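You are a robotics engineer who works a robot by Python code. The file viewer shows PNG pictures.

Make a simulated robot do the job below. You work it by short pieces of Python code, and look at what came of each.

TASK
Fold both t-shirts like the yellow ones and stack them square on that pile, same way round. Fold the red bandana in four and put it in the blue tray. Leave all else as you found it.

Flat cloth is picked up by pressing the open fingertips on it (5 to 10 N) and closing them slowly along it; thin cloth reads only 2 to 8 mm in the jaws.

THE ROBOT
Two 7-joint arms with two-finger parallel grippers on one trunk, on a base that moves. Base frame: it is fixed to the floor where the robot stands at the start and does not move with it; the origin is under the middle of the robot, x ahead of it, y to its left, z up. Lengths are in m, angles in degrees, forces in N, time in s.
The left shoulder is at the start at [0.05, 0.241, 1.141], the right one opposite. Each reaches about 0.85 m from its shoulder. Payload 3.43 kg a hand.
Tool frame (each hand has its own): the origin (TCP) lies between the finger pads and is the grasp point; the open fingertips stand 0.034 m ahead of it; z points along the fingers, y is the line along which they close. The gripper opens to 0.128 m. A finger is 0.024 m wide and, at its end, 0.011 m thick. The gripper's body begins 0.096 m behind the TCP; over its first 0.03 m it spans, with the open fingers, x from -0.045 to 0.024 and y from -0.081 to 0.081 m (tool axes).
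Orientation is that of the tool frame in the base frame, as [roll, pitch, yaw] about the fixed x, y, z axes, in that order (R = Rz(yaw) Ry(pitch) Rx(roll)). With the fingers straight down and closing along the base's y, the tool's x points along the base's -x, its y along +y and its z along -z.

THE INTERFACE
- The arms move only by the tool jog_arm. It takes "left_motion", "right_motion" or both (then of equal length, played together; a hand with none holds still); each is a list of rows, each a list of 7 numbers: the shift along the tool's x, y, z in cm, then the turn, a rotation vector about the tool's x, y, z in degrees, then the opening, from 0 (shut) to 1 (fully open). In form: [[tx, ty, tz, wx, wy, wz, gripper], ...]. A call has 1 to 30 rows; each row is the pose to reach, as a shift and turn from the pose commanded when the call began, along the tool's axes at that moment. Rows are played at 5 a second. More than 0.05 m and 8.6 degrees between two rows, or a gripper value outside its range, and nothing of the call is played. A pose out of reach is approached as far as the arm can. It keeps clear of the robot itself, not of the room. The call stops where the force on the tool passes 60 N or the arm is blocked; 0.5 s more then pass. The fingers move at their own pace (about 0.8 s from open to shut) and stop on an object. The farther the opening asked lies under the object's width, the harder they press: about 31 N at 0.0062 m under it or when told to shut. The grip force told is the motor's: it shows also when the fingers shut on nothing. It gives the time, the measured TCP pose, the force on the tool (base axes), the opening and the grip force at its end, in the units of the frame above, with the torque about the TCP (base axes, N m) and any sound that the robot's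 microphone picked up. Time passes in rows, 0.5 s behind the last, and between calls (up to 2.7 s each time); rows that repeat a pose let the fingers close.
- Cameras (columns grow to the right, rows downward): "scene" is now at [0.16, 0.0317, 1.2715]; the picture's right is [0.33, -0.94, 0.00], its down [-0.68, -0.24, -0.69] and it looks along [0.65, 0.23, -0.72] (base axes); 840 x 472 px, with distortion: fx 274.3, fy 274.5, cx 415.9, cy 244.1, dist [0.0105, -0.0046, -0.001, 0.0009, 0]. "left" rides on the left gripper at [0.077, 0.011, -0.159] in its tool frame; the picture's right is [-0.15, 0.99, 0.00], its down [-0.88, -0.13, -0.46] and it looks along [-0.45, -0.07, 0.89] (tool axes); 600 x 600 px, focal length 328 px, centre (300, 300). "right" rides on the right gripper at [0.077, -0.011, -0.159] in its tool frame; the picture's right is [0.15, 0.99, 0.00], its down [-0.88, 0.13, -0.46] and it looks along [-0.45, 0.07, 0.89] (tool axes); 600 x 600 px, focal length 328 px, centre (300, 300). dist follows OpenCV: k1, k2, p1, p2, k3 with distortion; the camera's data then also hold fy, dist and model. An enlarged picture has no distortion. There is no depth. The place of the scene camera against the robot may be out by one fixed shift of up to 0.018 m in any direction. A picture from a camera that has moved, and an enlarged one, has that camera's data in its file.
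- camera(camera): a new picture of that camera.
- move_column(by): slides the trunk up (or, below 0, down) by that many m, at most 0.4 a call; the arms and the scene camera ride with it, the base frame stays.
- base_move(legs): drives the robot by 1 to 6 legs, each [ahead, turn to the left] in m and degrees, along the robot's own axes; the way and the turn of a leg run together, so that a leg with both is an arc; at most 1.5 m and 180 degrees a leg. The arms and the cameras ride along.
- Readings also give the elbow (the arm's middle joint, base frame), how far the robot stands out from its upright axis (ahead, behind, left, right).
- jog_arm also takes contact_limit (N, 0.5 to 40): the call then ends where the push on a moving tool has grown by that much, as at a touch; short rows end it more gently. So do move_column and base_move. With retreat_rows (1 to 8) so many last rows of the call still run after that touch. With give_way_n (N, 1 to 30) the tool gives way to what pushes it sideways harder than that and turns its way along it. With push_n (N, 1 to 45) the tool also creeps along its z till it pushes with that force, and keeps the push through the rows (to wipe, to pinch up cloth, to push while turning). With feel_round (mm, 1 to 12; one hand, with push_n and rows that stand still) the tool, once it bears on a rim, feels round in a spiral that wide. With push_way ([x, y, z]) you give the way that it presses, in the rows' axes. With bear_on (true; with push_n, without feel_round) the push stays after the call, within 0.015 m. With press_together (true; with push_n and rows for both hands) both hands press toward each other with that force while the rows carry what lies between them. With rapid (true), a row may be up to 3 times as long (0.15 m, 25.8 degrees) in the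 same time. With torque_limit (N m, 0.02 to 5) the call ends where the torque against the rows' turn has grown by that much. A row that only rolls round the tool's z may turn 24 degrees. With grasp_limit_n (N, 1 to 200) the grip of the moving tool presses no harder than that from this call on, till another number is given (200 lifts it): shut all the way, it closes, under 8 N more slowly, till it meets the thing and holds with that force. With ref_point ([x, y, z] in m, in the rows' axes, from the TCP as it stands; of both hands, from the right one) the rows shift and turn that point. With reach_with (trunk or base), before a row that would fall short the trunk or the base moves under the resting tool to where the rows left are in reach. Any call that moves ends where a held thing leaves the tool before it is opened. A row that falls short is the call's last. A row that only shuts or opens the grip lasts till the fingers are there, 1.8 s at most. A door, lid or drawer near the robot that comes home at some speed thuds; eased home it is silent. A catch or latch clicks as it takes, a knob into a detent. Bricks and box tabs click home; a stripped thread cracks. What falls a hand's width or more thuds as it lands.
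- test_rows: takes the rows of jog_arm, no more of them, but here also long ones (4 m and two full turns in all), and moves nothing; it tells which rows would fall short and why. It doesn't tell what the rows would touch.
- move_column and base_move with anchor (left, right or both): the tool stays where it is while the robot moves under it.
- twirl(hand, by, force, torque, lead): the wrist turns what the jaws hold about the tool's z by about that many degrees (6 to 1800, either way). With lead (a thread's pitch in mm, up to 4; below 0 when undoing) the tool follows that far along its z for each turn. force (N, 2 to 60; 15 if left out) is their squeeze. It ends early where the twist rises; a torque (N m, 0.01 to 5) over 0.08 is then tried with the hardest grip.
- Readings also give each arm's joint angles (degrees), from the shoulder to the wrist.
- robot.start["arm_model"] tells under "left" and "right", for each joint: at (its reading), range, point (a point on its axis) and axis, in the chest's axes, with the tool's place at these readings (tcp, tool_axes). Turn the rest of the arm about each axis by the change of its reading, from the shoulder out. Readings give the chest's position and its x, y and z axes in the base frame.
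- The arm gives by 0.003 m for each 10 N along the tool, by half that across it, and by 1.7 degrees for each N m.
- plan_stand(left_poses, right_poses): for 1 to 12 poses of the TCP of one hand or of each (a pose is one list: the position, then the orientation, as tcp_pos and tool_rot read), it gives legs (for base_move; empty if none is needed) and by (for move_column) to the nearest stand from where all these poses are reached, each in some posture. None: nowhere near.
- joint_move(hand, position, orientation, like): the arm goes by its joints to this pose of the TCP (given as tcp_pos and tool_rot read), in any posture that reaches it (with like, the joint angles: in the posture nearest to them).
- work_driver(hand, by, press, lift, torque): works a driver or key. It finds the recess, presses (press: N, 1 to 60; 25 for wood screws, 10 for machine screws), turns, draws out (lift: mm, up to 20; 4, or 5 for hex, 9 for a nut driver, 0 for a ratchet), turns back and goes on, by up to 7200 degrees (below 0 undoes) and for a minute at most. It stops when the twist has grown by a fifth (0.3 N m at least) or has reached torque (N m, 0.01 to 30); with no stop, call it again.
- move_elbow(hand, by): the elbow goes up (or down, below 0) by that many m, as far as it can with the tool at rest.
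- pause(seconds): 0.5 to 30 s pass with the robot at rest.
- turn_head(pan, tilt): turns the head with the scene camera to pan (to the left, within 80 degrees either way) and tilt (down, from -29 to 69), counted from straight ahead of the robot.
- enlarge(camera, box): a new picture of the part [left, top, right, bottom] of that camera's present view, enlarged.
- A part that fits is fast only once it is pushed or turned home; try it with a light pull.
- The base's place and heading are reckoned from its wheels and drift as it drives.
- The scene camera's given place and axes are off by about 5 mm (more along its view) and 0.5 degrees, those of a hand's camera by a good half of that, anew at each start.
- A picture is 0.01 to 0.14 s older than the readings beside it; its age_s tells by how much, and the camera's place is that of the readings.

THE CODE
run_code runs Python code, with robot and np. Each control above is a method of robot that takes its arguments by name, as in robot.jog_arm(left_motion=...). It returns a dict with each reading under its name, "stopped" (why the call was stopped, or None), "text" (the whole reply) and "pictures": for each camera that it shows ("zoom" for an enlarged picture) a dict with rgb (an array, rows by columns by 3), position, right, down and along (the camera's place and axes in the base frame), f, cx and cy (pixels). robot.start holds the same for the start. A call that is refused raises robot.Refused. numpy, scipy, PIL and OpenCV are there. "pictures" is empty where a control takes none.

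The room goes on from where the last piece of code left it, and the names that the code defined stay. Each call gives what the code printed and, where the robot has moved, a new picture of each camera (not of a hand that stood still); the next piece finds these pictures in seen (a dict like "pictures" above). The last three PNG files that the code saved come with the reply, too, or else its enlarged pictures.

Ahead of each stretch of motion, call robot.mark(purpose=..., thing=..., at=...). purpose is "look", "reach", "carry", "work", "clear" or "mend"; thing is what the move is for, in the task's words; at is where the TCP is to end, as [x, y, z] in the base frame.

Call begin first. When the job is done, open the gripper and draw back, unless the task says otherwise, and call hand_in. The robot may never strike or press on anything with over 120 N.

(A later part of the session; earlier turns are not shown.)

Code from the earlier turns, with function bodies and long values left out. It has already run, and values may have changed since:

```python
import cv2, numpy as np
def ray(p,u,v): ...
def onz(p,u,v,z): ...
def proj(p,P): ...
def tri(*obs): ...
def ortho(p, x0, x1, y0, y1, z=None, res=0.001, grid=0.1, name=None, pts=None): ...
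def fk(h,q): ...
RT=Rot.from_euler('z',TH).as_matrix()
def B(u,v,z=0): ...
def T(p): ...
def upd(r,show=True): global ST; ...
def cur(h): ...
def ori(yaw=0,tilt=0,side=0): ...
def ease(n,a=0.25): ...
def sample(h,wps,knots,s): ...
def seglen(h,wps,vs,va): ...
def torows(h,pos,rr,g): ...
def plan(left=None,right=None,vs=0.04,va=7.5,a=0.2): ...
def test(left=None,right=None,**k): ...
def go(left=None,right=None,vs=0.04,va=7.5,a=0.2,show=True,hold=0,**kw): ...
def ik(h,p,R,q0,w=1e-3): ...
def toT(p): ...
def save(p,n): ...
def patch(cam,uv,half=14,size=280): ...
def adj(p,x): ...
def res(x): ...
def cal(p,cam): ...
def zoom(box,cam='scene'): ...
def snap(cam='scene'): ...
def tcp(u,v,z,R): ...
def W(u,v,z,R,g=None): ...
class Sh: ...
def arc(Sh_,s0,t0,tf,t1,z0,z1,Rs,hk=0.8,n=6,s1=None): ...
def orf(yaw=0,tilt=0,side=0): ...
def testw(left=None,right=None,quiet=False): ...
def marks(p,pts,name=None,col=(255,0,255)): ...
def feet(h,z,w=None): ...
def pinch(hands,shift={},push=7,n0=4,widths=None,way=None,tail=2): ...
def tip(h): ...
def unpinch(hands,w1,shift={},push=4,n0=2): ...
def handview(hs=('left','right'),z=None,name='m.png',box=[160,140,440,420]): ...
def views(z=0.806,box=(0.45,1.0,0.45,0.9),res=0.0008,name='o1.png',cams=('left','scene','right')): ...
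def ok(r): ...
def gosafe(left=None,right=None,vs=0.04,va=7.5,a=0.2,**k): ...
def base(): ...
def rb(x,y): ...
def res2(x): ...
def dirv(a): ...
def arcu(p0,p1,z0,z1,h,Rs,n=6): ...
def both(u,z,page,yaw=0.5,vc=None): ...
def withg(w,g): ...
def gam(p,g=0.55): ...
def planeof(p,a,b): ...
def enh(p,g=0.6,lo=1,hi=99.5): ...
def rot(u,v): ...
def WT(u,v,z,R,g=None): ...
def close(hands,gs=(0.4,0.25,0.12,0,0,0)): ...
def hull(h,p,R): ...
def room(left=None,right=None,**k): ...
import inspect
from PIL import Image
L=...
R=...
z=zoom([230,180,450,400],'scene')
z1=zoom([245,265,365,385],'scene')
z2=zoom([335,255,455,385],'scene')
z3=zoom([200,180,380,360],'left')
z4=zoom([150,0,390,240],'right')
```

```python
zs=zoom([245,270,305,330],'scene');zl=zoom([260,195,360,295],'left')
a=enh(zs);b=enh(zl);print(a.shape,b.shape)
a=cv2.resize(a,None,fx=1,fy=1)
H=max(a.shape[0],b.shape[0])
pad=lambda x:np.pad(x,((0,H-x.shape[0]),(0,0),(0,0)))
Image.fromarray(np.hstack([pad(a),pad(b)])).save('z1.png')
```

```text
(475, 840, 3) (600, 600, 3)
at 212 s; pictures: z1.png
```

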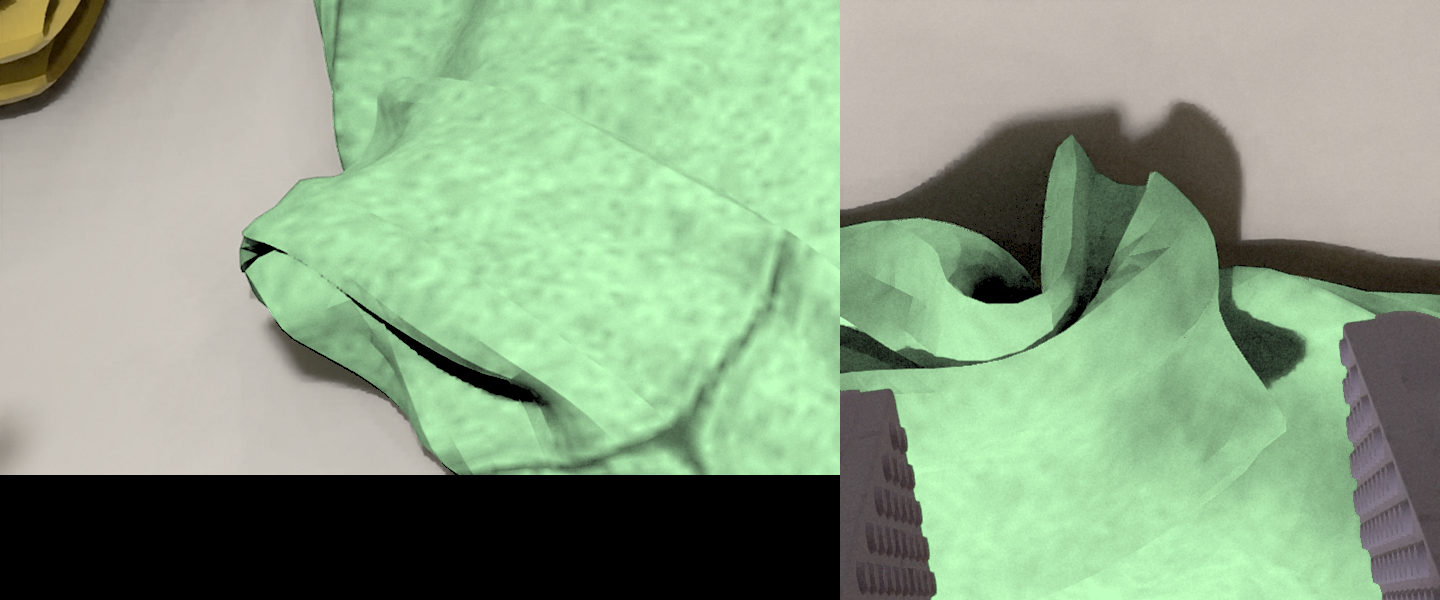

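```python
for n,(s,l) in {'tip':((383,84),(1286-840,428)),'pleat':((243,234),(1152-840,172)),'pleat2':((243,272),(1072-840,135)),'mid':((299,179),(1218-840,255))}.items():
    X,e=tri((zs,*s),(zl,*l));print(n,X.round(4),np.round(e,4))
zr=zoom([150,0,390,240],'right');zs2=zoom([365,255,445,335],'scene');zr2=zoom([270,20,370,140],'right')
a=enh(zs2);b=enh(zr2)
Image.fromarray(np.hstack([pad(a),pad(b)])).save('z1.png')
```

```text
tip [0.6764 0.8247 0.8259] [0.0016 0.0016]
pleat [0.6349 0.8469 0.818 ] [0.0033 0.0033]
pleat2 [0.6235 0.8438 0.8166] [0.0054 0.0054]
mid [0.6522 0.8403 0.8167] [0.0015 0.0015]
at 212 s; pictures: z1.png
```

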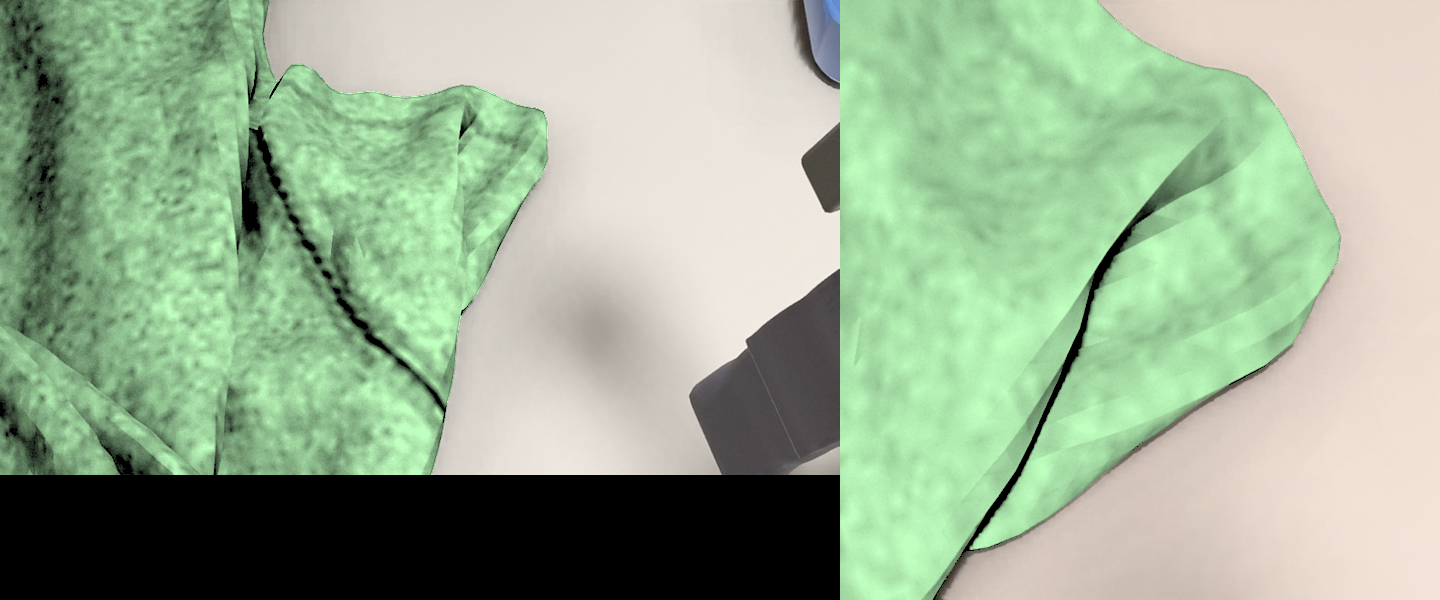

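```python
for px in [(410,77),(460,80),(540,105),(620,145)]: print(px,onz(zs,*px,0.822).round(4))
for px in [(543,112),(546,165),(465,310),(470,86),(460,200)]: print(px,onz(zs2,*px,0.805).round(4))
for px in [(1340-840,245),(1292-840,345),(970-840,548),(1250-840,78)]: print('r',px,onz(zr2,*px,0.805).round(4))
RL=ori(-108,12);RR=orf(72,10)
L=[W(0.655,0.83,0.875,ori(-90,15),0.3),W(0.662,0.817,0.845,RL,0.036/0.128)]
R=[W(0.65,0.525,0.875,orf(60,12),0.3),W(0.677,0.545,0.835,RR,0.036/0.128)]
room(L,R);test(L,R)
L2=L+[W(0.662,0.817,0.807,RL),W(0.68,0.85,0.92,ori(-95,10,15)),W(0.76,0.885,1.05,ori(-80,12,35)),W(0.88,0.89,1.16,ori(-75,15,55)),W(0.80,0.89,1.02,ori(-75,12,45)),W(0.58,0.89,0.815,ori(-75,10,20))]
R2=R+[W(0.677,0.545,0.802,RR),W(0.68,0.48,0.92,orf(45,15)),W(0.76,0.43,1.05,orf(20,35,10)),W(0.88,0.42,1.16,orf(15,55,10)),W(0.80,0.42,1.02,orf(15,45,10)),W(0.58,0.42,0.815,orf(15,15,10))]
room(L2,R2);test(L2,R2)
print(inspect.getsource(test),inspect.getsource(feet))
```

```text
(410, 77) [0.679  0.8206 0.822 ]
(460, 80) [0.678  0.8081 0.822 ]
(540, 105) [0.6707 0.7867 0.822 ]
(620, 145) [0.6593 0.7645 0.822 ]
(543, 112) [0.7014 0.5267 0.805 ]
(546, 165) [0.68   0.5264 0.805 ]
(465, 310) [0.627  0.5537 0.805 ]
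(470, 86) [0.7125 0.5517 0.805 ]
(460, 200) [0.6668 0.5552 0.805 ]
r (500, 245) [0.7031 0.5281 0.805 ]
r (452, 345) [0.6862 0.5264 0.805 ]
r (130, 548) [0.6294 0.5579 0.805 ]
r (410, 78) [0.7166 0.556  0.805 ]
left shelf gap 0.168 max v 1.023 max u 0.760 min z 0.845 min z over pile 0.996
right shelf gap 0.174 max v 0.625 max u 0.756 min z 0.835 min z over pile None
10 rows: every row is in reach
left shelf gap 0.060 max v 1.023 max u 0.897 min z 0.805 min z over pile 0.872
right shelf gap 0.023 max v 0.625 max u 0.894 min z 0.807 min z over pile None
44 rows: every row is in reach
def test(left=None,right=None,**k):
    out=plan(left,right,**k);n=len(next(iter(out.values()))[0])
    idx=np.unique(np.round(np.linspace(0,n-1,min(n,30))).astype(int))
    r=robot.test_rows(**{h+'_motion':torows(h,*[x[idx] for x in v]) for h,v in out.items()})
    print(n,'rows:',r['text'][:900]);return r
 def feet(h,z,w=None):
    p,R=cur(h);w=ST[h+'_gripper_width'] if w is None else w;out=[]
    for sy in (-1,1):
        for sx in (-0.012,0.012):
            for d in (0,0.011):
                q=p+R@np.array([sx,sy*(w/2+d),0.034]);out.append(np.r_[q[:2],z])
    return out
at 212 s; pictures: scene
```

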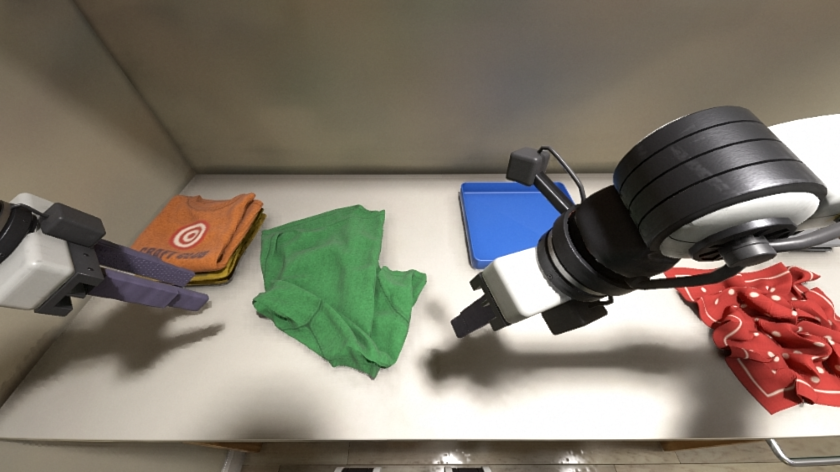

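```python
robot.mark(purpose="reach",thing="green t-shirt",at=list(map(float,RT@np.array([0.669,0.811,0.845]))))
RL=ori(-105,12);RR=orf(72,10)
L=[W(0.655,0.83,0.875,ori(-88,15),0.3),W(0.669,0.811,0.838,RL,0.036/0.128)]
R=[W(0.655,0.525,0.865,orf(60,12),0.3),W(0.681,0.544,0.825,RR,0.036/0.128)]
r=gosafe(L,R)
zl=zoom([200,160,400,360],'left');zr=zoom([200,160,400,360],'right')
Image.fromarray(np.hstack([marks(zl,feet('left',0.818)),marks(zr,feet('right',0.803))])).save('m.png')
```

```text
t 214.4 stopped: None
  left T [0.67   0.817  0.8734] rot [-179.9, 12.2, 82.2] F [1.4, 1.0, 0.7] w 0.0367 gf 0.0 elbT [0.4518 1.0566 1.098 ] q [73.6, 59.3, -76.0, 103.6, 92.7, -86.1, -62.1]
  right T [0.6797 0.5386 0.8611] rot [-179.9, -9.9, 79.5] F [-0.4, 1.8, 0.8] w 0.0372 gf 0.0 elbT [0.5756 0.2237 1.167 ] q [95.8, 21.1, -105.9, 98.0, -87.0, 65.7, 3.6]
  >> ["left joints allow a turn about the tool's z of: [110.0, -230.0]", "right joints allow a turn about the tool's z of: [170.0, -170.0]"]
at 214 s; pictures: scene, right, left, m.png
```

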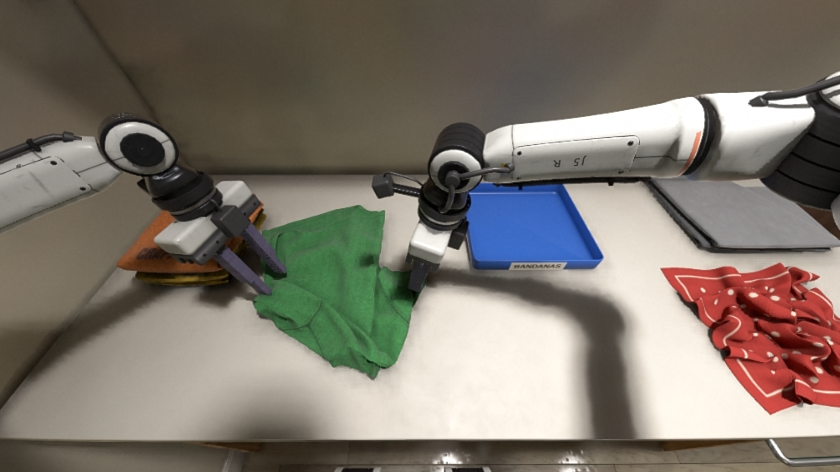

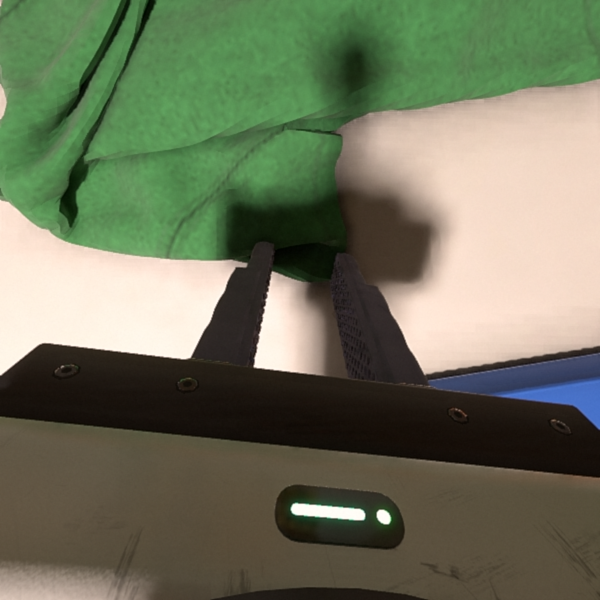

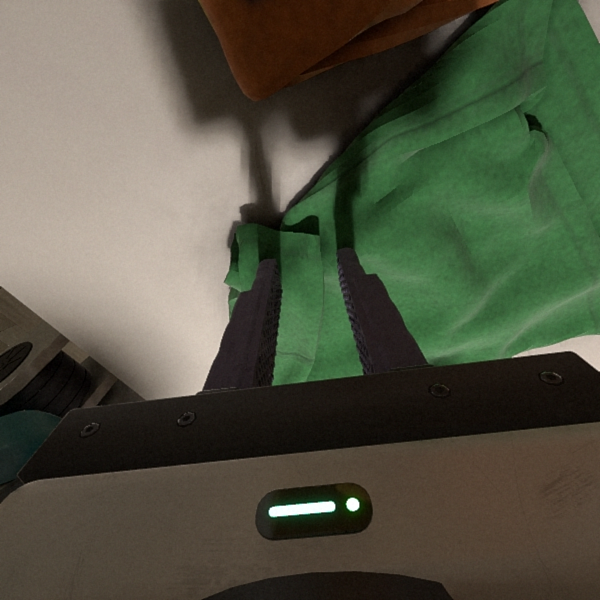

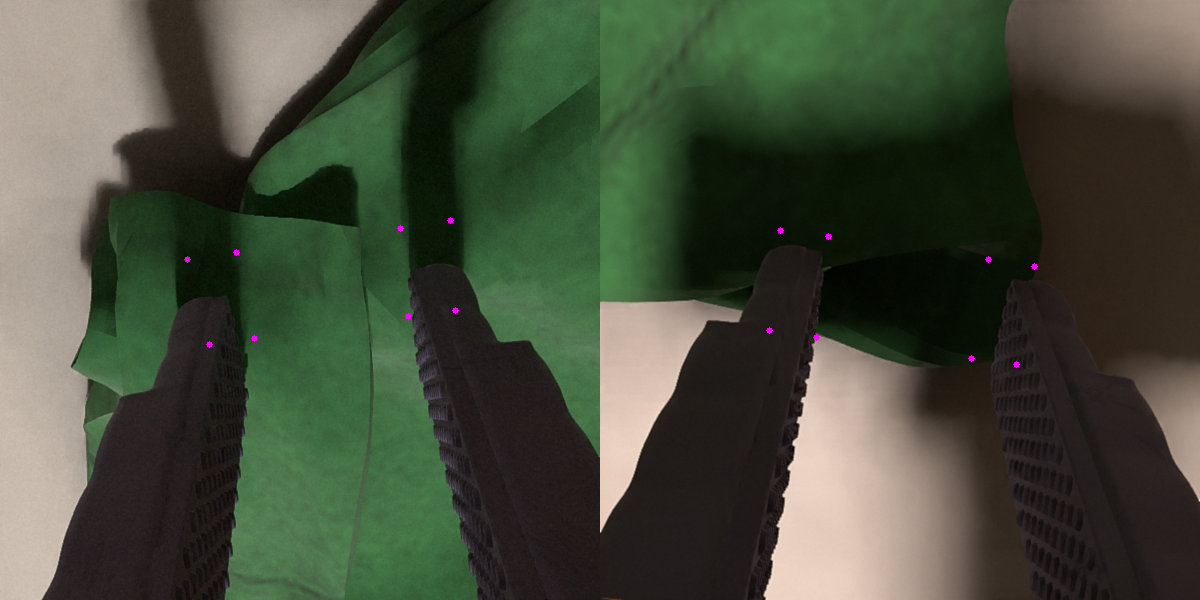

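```python
r=gosafe([W(0.669,0.812,0.808,RL)],[W(0.681,0.540,0.8035,RR)],vs=0.015)
r=close(['left'],gs=(0.22,0.15,0.08,0,0,0))
r=pinch(['right'],{'right':dirv(162)},push=7)
zl=zoom([200,160,400,360],'left');zr=zoom([200,160,400,360],'right')
Image.fromarray(np.hstack([gam(zl),gam(zr)])).save('m.png')
```

```text
t 215.6 stopped: None
  left T [0.6708 0.8193 0.8438] rot [179.5, 12.1, 82.7] F [3.1, 0.8, 0.3] w 0.0367 gf 0.0 elbT [0.4479 1.0571 1.088 ] q [70.2, 59.5, -77.1, 103.0, 90.0, -82.1, -62.8]
  right T [0.6789 0.534  0.8393] rot [179.5, -10.1, 79.5] F [1.0, 0.2, 0.2] w 0.0344 gf 0.5 elbT [0.5752 0.2208 1.156 ] q [93.8, 21.6, -107.5, 98.4, -90.1, 63.5, 4.3]
  >> ["left joints allow a turn about the tool's z of: [110.0, -230.0]", "right joints allow a turn about the tool's z of: [190.0, -170.0]"]
t 218.0 stopped: None
  left T [0.6707 0.8194 0.8444] rot [179.6, 12.1, 82.6] F [2.8, 1.0, 0.0] w 0.0044 gf 24.5 elbT [0.4479 1.0571 1.088 ] q [70.3, 59.5, -77.0, 103.1, 90.0, -82.2, -62.8]
  right T [0.679  0.5339 0.8392] rot [179.5, -10.1, 79.5] F [1.0, 1.0, -1.3] w 0.0363 gf 0.1 elbT [0.5752 0.2208 1.156 ] q [93.8, 21.6, -107.5, 98.4, -90.0, 63.5, 4.3]
  >> ['left_mean force: [2.85, 0.95, 0.17]', 'right_mean force: [0.77, 0.59, -1.15]', "left joints allow a turn about the tool's z of: [110.0, -230.0]"]
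t 220.4 stopped: None
  left T [0.6711 0.8194 0.8443] rot [179.5, 12.1, 82.6] F [2.4, 1.2, -0.5] w 0.0044 gf 24.3 elbT [0.4489 1.057  1.088 ] q [70.3, 59.4, -77.0, 102.9, 90.0, -82.2, -62.9]
  right T [0.6669 0.539  0.8357] rot [179.4, -10.7, 79.2] F [2.8, -0.3, 8.2] w 0.0059 gf 6.1 elbT [0.5751 0.2208 1.154 ] q [93.4, 21.6, -107.8, 100.9, -92.0, 62.7, 7.7]
  >> ['left_mean force: [2.41, 1.09, -0.44]', 'right_mean force: [2.78, 0.1, 7.49]', "right joints allow a turn about the tool's z of: [160.0, -180.0]"]
at 220 s; pictures: scene, right, left, m.png
```

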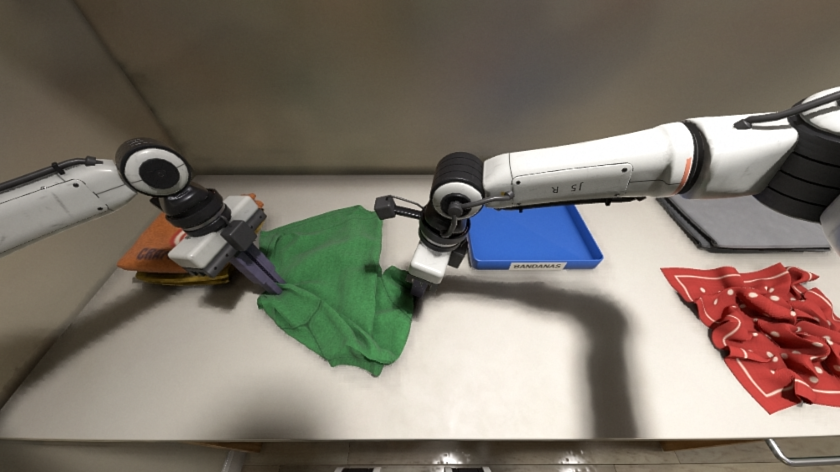

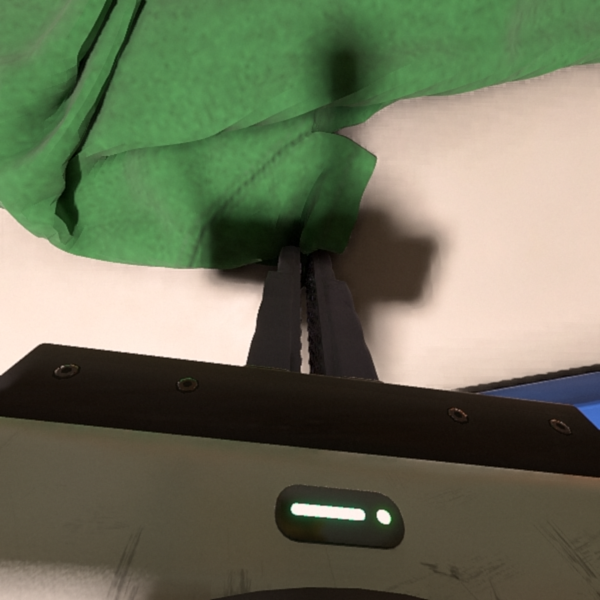

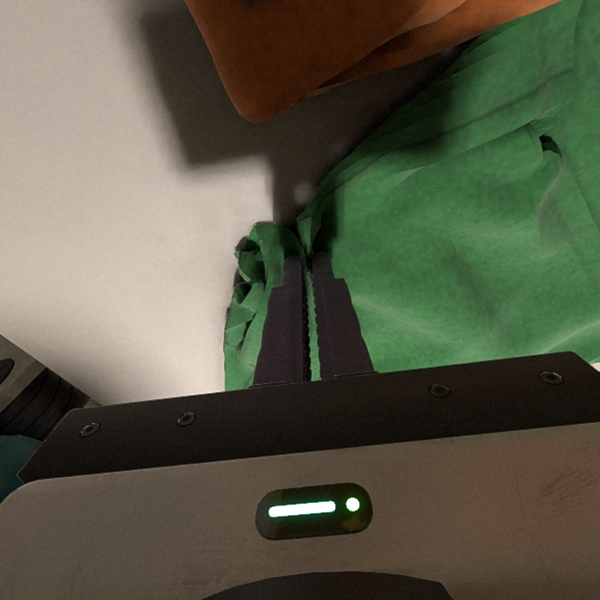

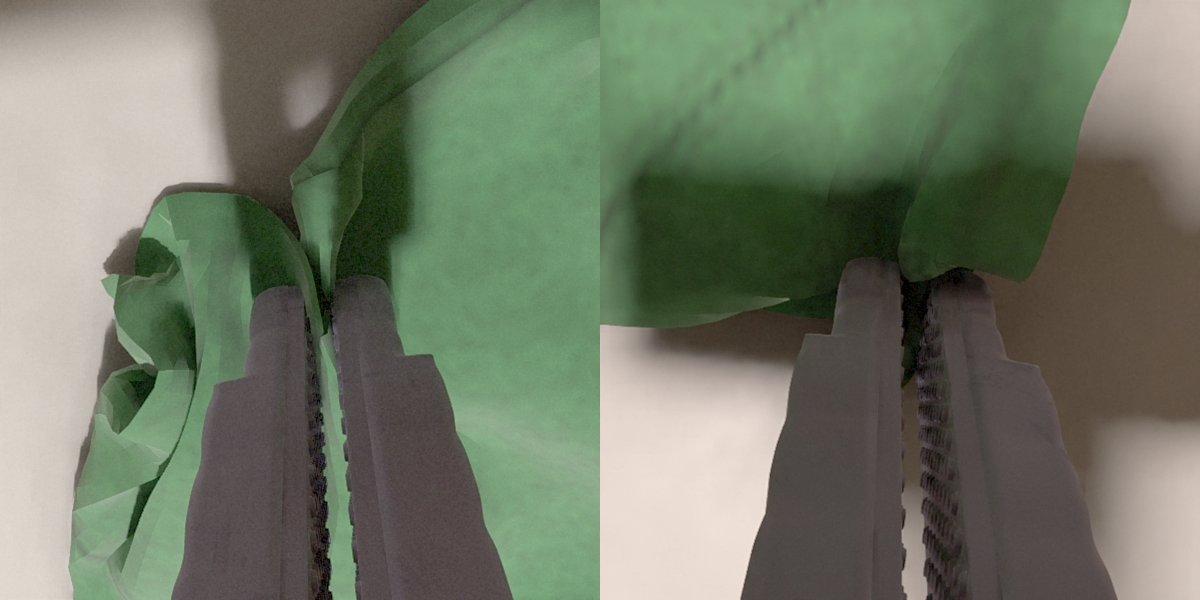

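```python
robot.mark(purpose="work",thing="green t-shirt",at=list(map(float,RT@np.array([0.66,0.865,0.90]))))
L=[W(0.665,0.825,0.84,ori(-102,12,3)),W(0.66,0.865,0.90,ori(-92,10,12))]
R=[W(0.665,0.53,0.835,orf(68,10)),W(0.66,0.47,0.90,orf(42,15))]
r=gosafe(L,R,vs=0.025)
z=zoom([200,180,500,400],'scene');save(z,'z1.png')
```

```text
t 222.5 stopped: None
  left T [0.6541 0.8707 0.9346] rot [168.1, 9.8, 93.2] F [2.8, -0.9, -0.5] w 0.0042 gf 23.7 elbT [0.3734 1.097  1.126 ] q [74.9, 76.3, -69.2, 118.6, 90.2, -81.7, -51.4]
  right T [0.6526 0.4653 0.9326] rot [-179.9, -14.3, 49.5] F [0.8, 1.9, -1.2] w 0.0034 gf 31.3 elbT [0.5275 0.1402 1.205 ] q [105.1, 38.4, -103.3, 118.5, -90.2, 69.6, 38.0]
  >> ["left joints allow a turn about the tool's z of: [120.0, -220.0]", "right joints allow a turn about the tool's z of: [130.0, -210.0]"]
at 223 s; pictures: scene, right, left, z1.png
```

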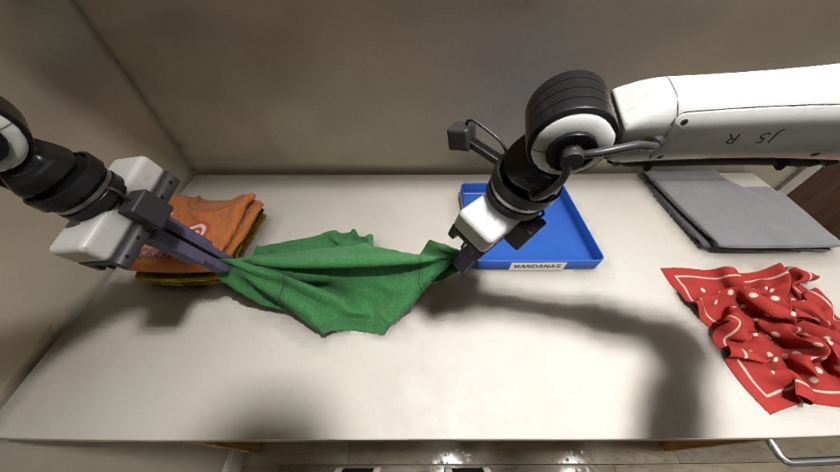

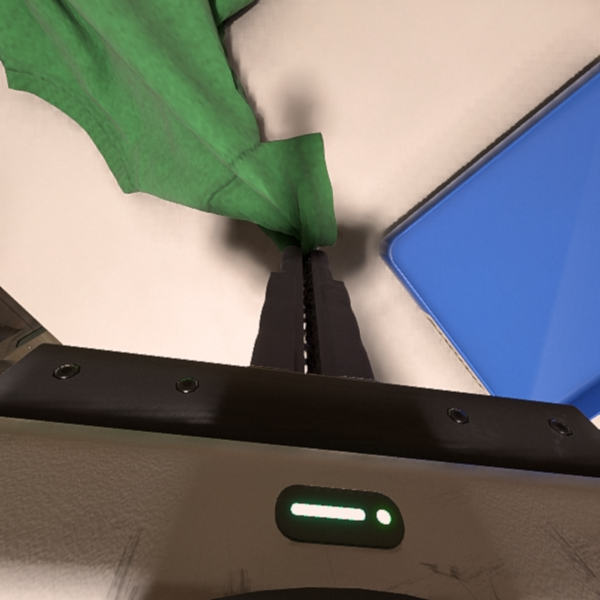

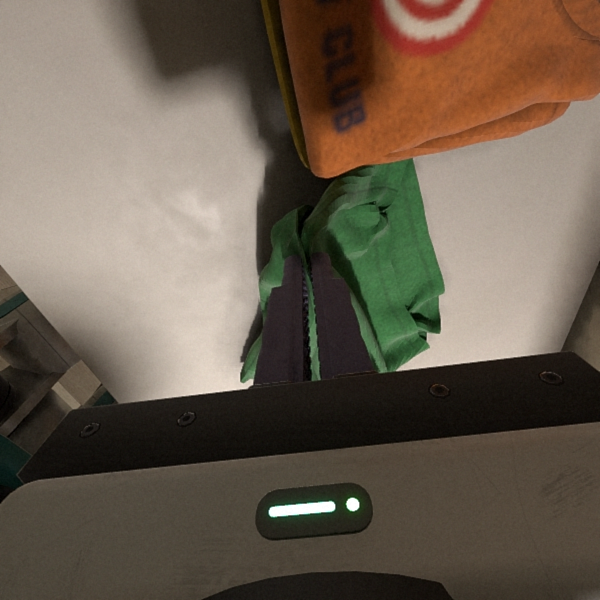

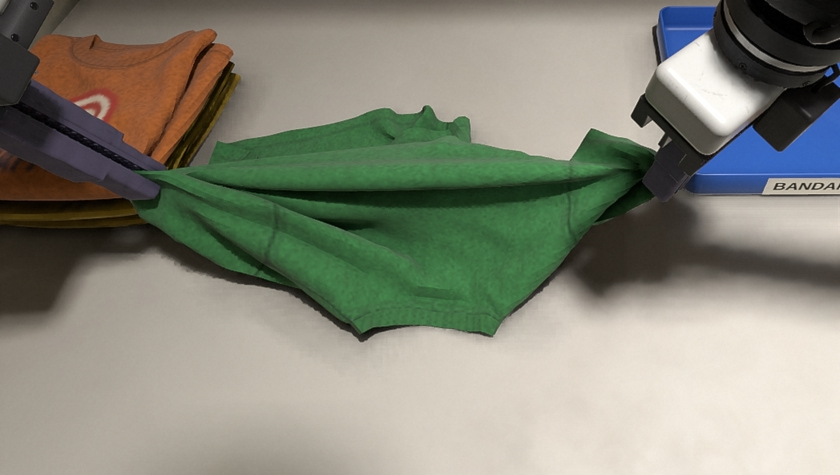

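```python
zs=zoom([200,235,280,305],'scene');zl=zoom([255,200,365,330],'left')
a=gam(zs,0.6);b=gam(zl,0.5)
Image.fromarray(np.hstack([pad(a),pad(b)])).save('z1.png')
```

```text
at 223 s; pictures: z1.png
```

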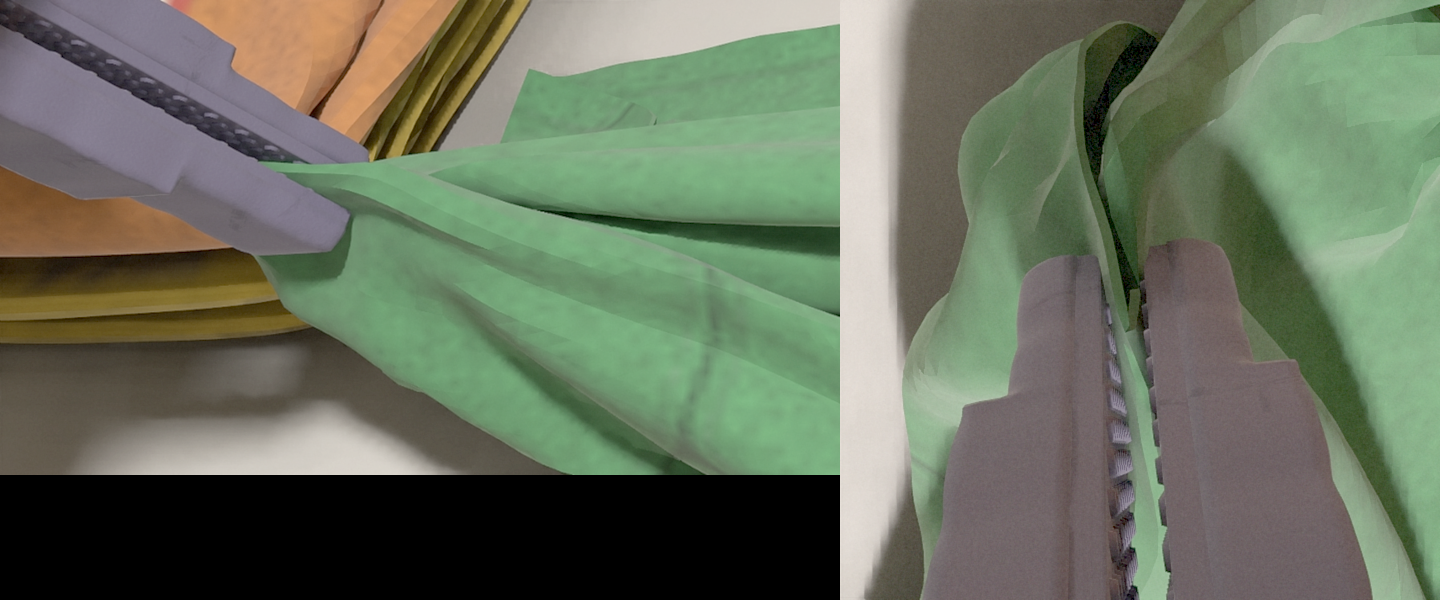

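```python
robot.mark(purpose="mend",thing="green t-shirt",at=list(map(float,RT@np.array([0.66,0.44,0.90]))))
r=go([W(0.66,0.872,0.90,ori(-92,10,12))],None,vs=0.003,grasp_limit_n=2.0,hold=2)
r=gosafe(None,[W(0.655,0.44,0.90,orf(38,15))],vs=0.005)
z=zoom([200,180,500,400],'scene');save(z,'z1.png')
```

```text
t 223.6 stopped: None
  left T [0.6531 0.8777 0.9344] rot [168.2, 9.5, 93.1] F [3.7, -2.1, -0.1] w 0.0051 gf 4.0 elbT [0.3684 1.0977 1.126 ] q [74.7, 77.2, -69.1, 118.3, 90.3, -81.8, -52.7]
  right T [0.6524 0.4654 0.9325] rot [-179.9, -14.4, 49.5] F [-1.2, 3.7, -1.6] w 0.0034 gf 30.8 elbT [0.5275 0.1402 1.205 ] q [105.1, 38.4, -103.3, 118.5, -90.2, 69.6, 37.9]
  >> ['left_mean force: [3.58, -2.0, -0.09]', 'right_mean force: [-1.08, 3.67, -1.55]', "left joints allow a turn about the tool's z of: [120.0, -220.0]"]
t 225.4 stopped: None
  left T [0.6532 0.8776 0.9346] rot [167.9, 9.7, 93.3] F [2.9, -1.6, 0.3] w 0.0047 gf 2.0 elbT [0.3676 1.0988 1.127 ] q [74.6, 77.4, -69.1, 118.5, 90.3, -81.3, -52.5]
  right T [0.6476 0.4346 0.9355] rot [179.9, -15.0, 45.7] F [-0.5, 4.3, -0.6] w 0.0034 gf 30.7 elbT [0.507  0.1147 1.206 ] q [106.9, 44.3, -104.8, 122.3, -91.0, 69.6, 39.8]
  >> ["right joints allow a turn about the tool's z of: [130.0, -210.0]"]
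at 225 s; pictures: scene, right, left, z1.png
```

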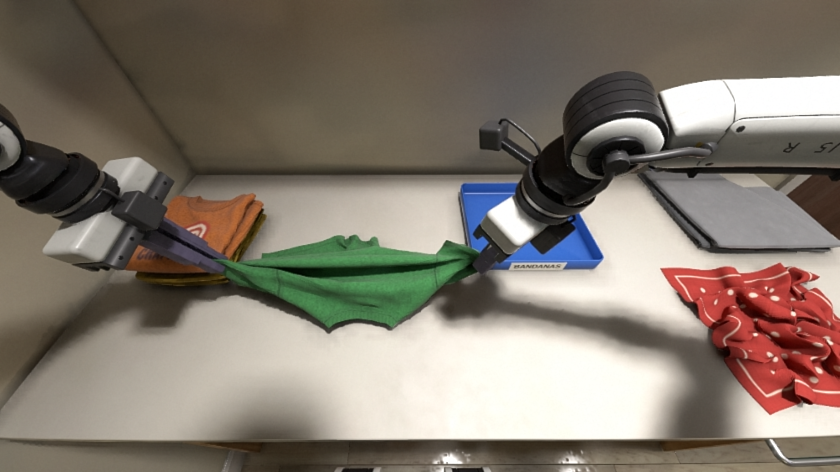

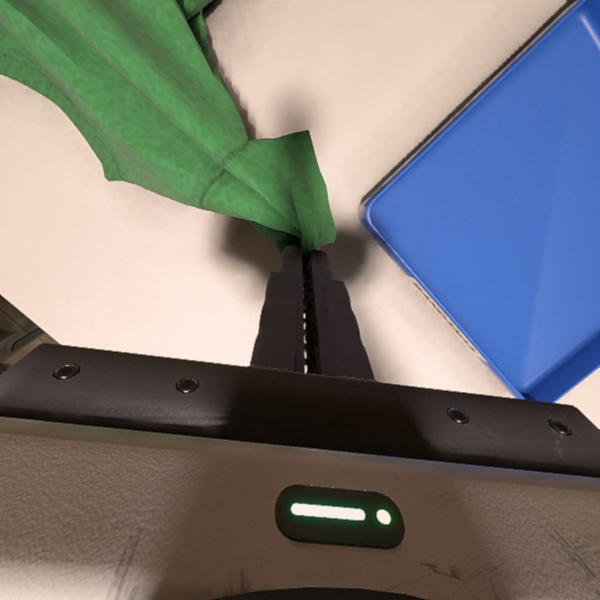

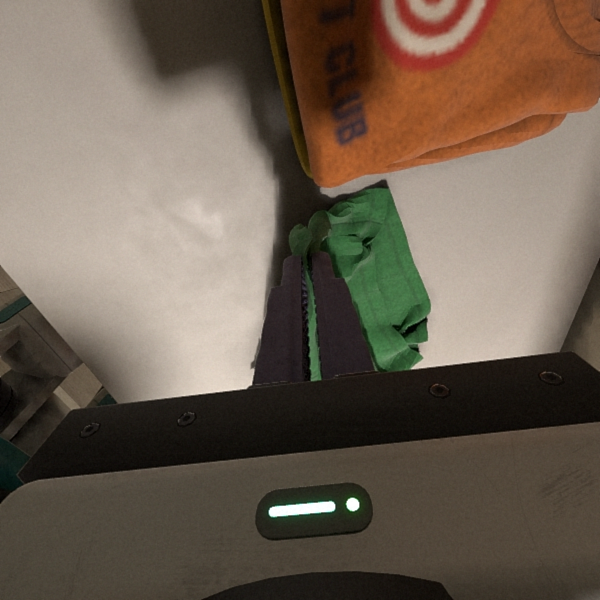

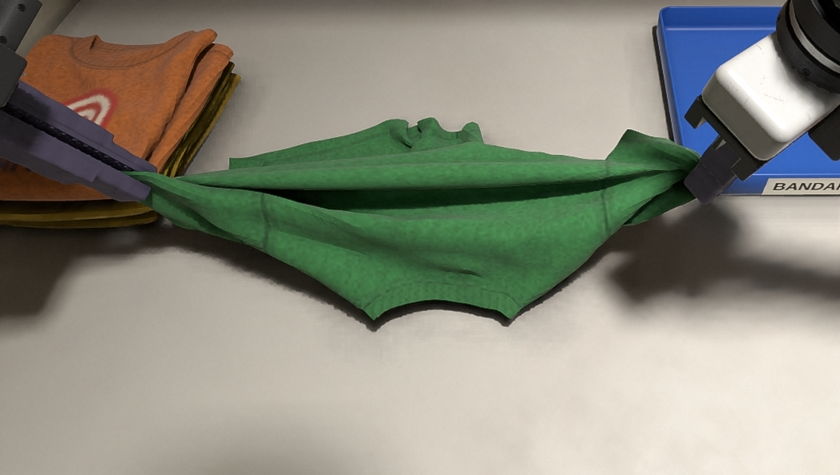

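```python
zs=zoom([200,235,280,305],'scene');zl=zoom([255,200,365,330],'left')
a=gam(zs,0.6);b=gam(zl,0.5)
Image.fromarray(np.hstack([pad(a),pad(b)])).save('z1.png')
```

```text
at 226 s; pictures: z1.png
```

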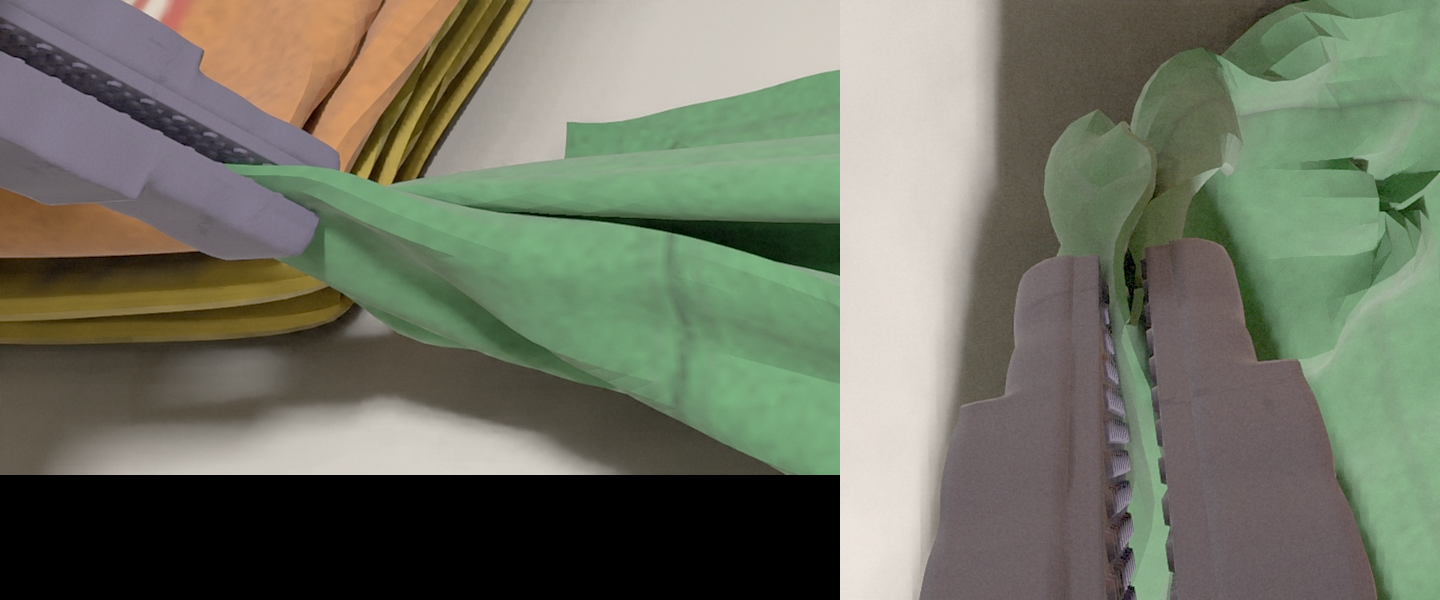

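```python
robot.mark(purpose="work",thing="green t-shirt",at=list(map(float,RT@np.array([0.80,0.875,1.15]))))
L=[W(0.70,0.872,1.02,ori(-82,12,30)),W(0.80,0.87,1.16,ori(-75,15,58))]
R=[W(0.70,0.44,1.02,orf(28,35,5)),W(0.80,0.44,1.16,orf(22,62,8))]
room(L,R)
r=gosafe(L,R,vs=0.03)
z=zoom([150,40,560,330],'scene');save(z,'z1.png')
```

```text
left shelf gap 0.097 max v 1.015 max u 0.816 min z 0.910 min z over pile 1.059
right shelf gap 0.065 max v 0.497 max u 0.817 min z 0.917 min z over pile None
t 228.8 stopped: None
  left T [0.7707 0.8715 1.1795] rot [120.9, 7.8, 99.8] F [3.0, 0.7, 0.3] w 0.0027 gf 30.9 elbT [0.4013 1.0864 1.158 ] q [92.9, 70.7, -60.3, 120.9, 64.0, -76.5, -33.8]
  right T [0.7739 0.4256 1.1867] rot [-163.6, -61.1, 14.8] F [-0.7, 3.2, -1.6] w 0.0032 gf 30.8 elbT [0.4502 0.0736 1.231 ] q [117.6, 55.3, -91.0, 119.4, -109.7, 54.8, 59.7]
  >> ["left joints allow a turn about the tool's z of: [140.0, -210.0]", "right joints allow a turn about the tool's z of: [120.0, -250.0]"]
at 229 s; pictures: scene, right, left, z1.png
```

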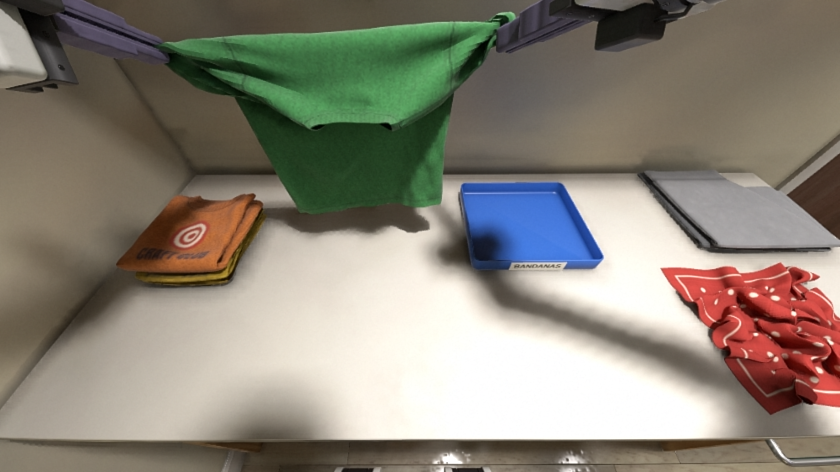

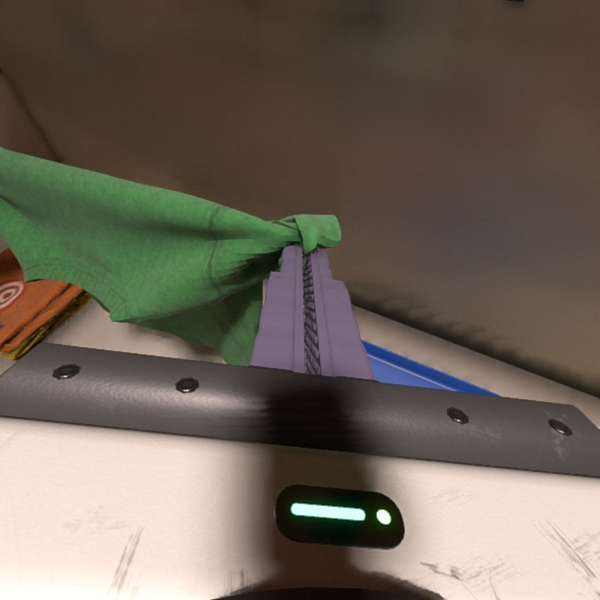

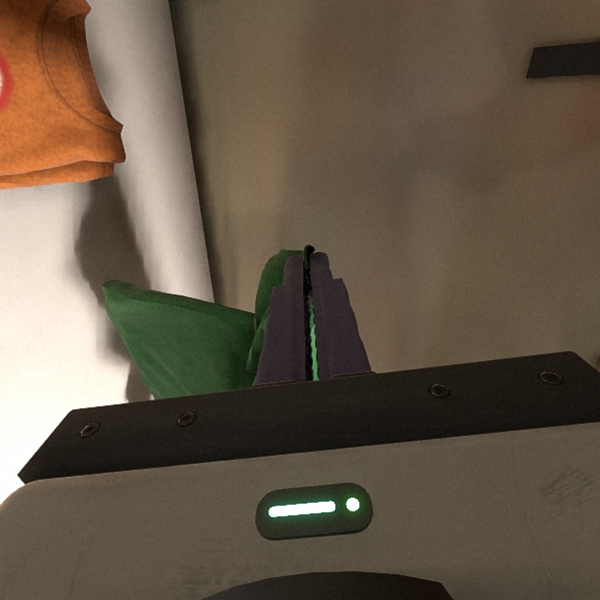

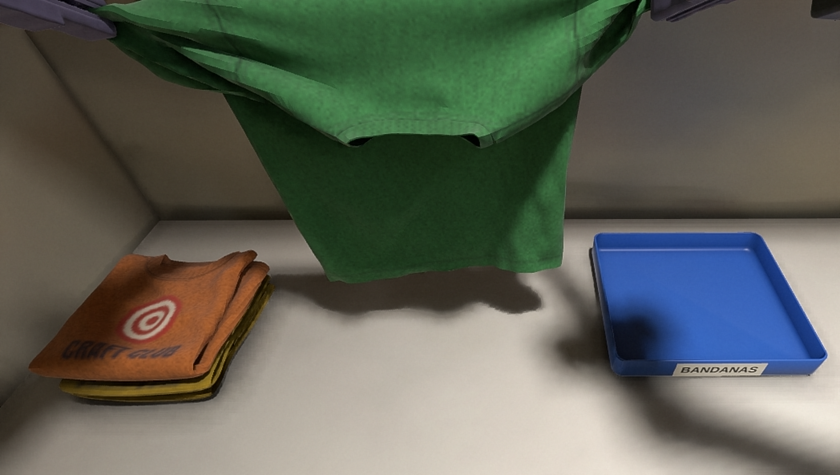

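```python
L=[W(0.90,0.872,1.155,ori(-75,15,60)),W(0.94,0.872,1.125,ori(-75,15,60)),W(0.83,0.872,1.02,ori(-78,13,42)),W(0.70,0.874,0.935,ori(-84,11,15)),W(0.60,0.876,0.90,ori(-90,10,-8))]
R=[W(0.90,0.44,1.155,orf(22,68,8)),W(0.94,0.44,1.125,orf(22,66,8)),W(0.83,0.44,1.02,orf(22,45,8)),W(0.70,0.438,0.935,orf(22,15,8)),W(0.60,0.436,0.90,orf(22,-8,8))]
room(L,R);test(L,R)
```

```text
left shelf gap 0.073 max v 1.019 max u 0.950 min z 0.896 min z over pile 1.012
right shelf gap 0.053 max v 0.512 max u 0.951 min z 0.896 min z over pile None
18 rows: every row is in reach
at 231 s; pictures: scene
```

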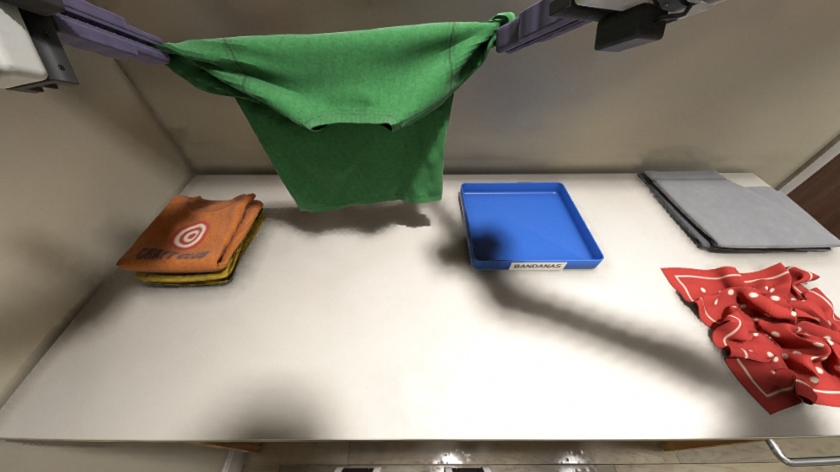

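```python
robot.mark(purpose="work",thing="green t-shirt",at=list(map(float,RT@np.array([0.60,0.876,0.90]))))
r=gosafe(L,R,vs=0.028,grasp_limit_n=200)
z=zoom([200,160,520,400],'scene');save(z,'z1.png')
```

```text
t 235.3 stopped: None
  left T [0.6038 0.8826 0.9355] rot [-171.9, 10.0, 98.5] F [3.2, 0.6, 0.2] w 0.0027 gf 31.0 elbT [0.3897 1.0909 1.126 ] q [78.2, 73.2, -71.8, 111.6, 102.4, -97.5, -49.9]
  right T [0.605  0.4343 0.9353] rot [-171.7, 8.4, 30.4] F [-0.7, 0.7, -0.2] w 0.0032 gf 30.8 elbT [0.5288 0.1431 1.206 ] q [105.5, 37.6, -104.1, 110.0, -68.0, 81.5, 45.8]
  >> ["left joints allow a turn about the tool's z of: [120.0, -220.0]", "right joints allow a turn about the tool's z of: [150.0, -220.0]"]
at 235 s; pictures: scene, right, left, z1.png
```

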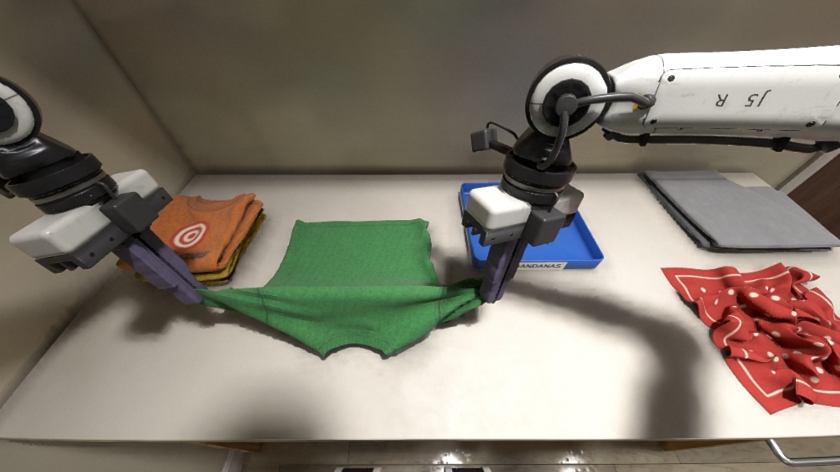

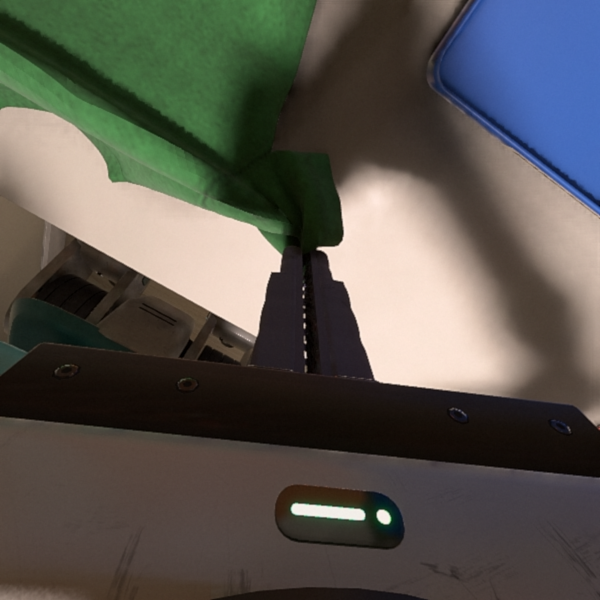

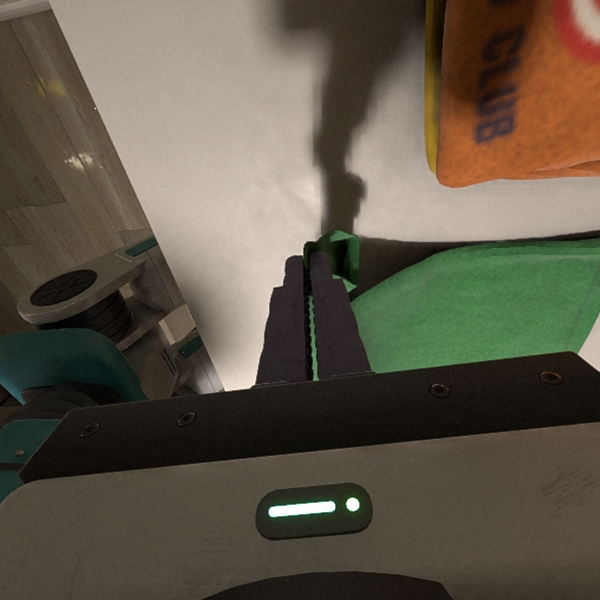

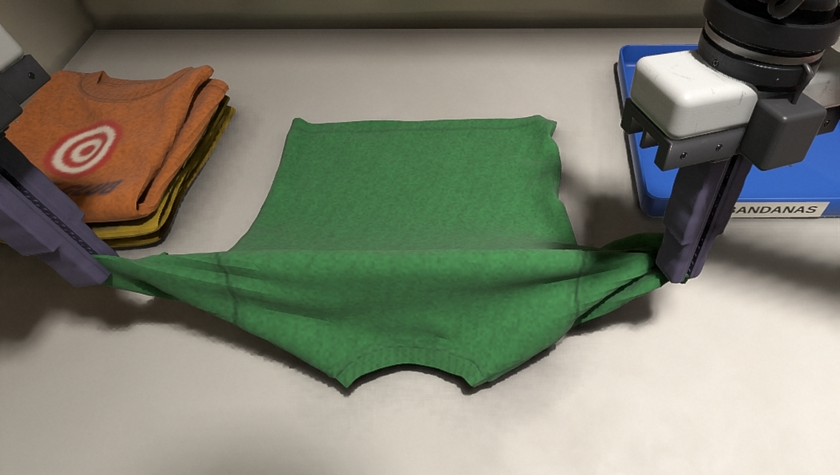

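```python
robot.mark(purpose="work",thing="green t-shirt",at=list(map(float,RT@np.array([0.595,0.878,0.822]))))
L=[W(0.61,0.877,0.875,ori(-90,10,-10)),W(0.61,0.878,0.845,ori(-90,10,-10)),W(0.595,0.878,0.822,ori(-90,10,-5))]
R=[W(0.61,0.435,0.875,orf(20,-10,8)),W(0.61,0.434,0.845,orf(16,-10,8)),W(0.595,0.434,0.822,orf(14,-5,8))]
room(L,R)
r=gosafe(L,R,vs=0.015)
z=zoom([200,180,520,420],'scene');save(z,'z1.png')
```

```text
left shelf gap 0.191 max v 1.020 max u 0.729 min z 0.819 min z over pile 0.939
right shelf gap 0.191 max v 0.512 max u 0.765 min z 0.818 min z over pile None
t 237.2 stopped: None
  left T [0.5982 0.884  0.8579] rot [-174.7, 10.0, 98.5] F [2.8, 0.2, 1.1] w 0.0027 gf 30.7 elbT [0.3723 1.0962 1.112 ] q [68.6, 75.9, -75.7, 114.6, 93.8, -84.1, -51.8]
  right T [0.6    0.4303 0.8572] rot [-171.9, 4.5, 22.2] F [1.5, 0.7, -1.0] w 0.0032 gf 31.7 elbT [0.5275 0.1332 1.1771] q [99.9, 39.9, -111.5, 115.4, -81.0, 68.7, 56.6]
  >> ["left joints allow a turn about the tool's z of: [120.0, -220.0]", "right joints allow a turn about the tool's z of: [130.0, -230.0]"]
at 237 s; pictures: scene, right, left, z1.png
```

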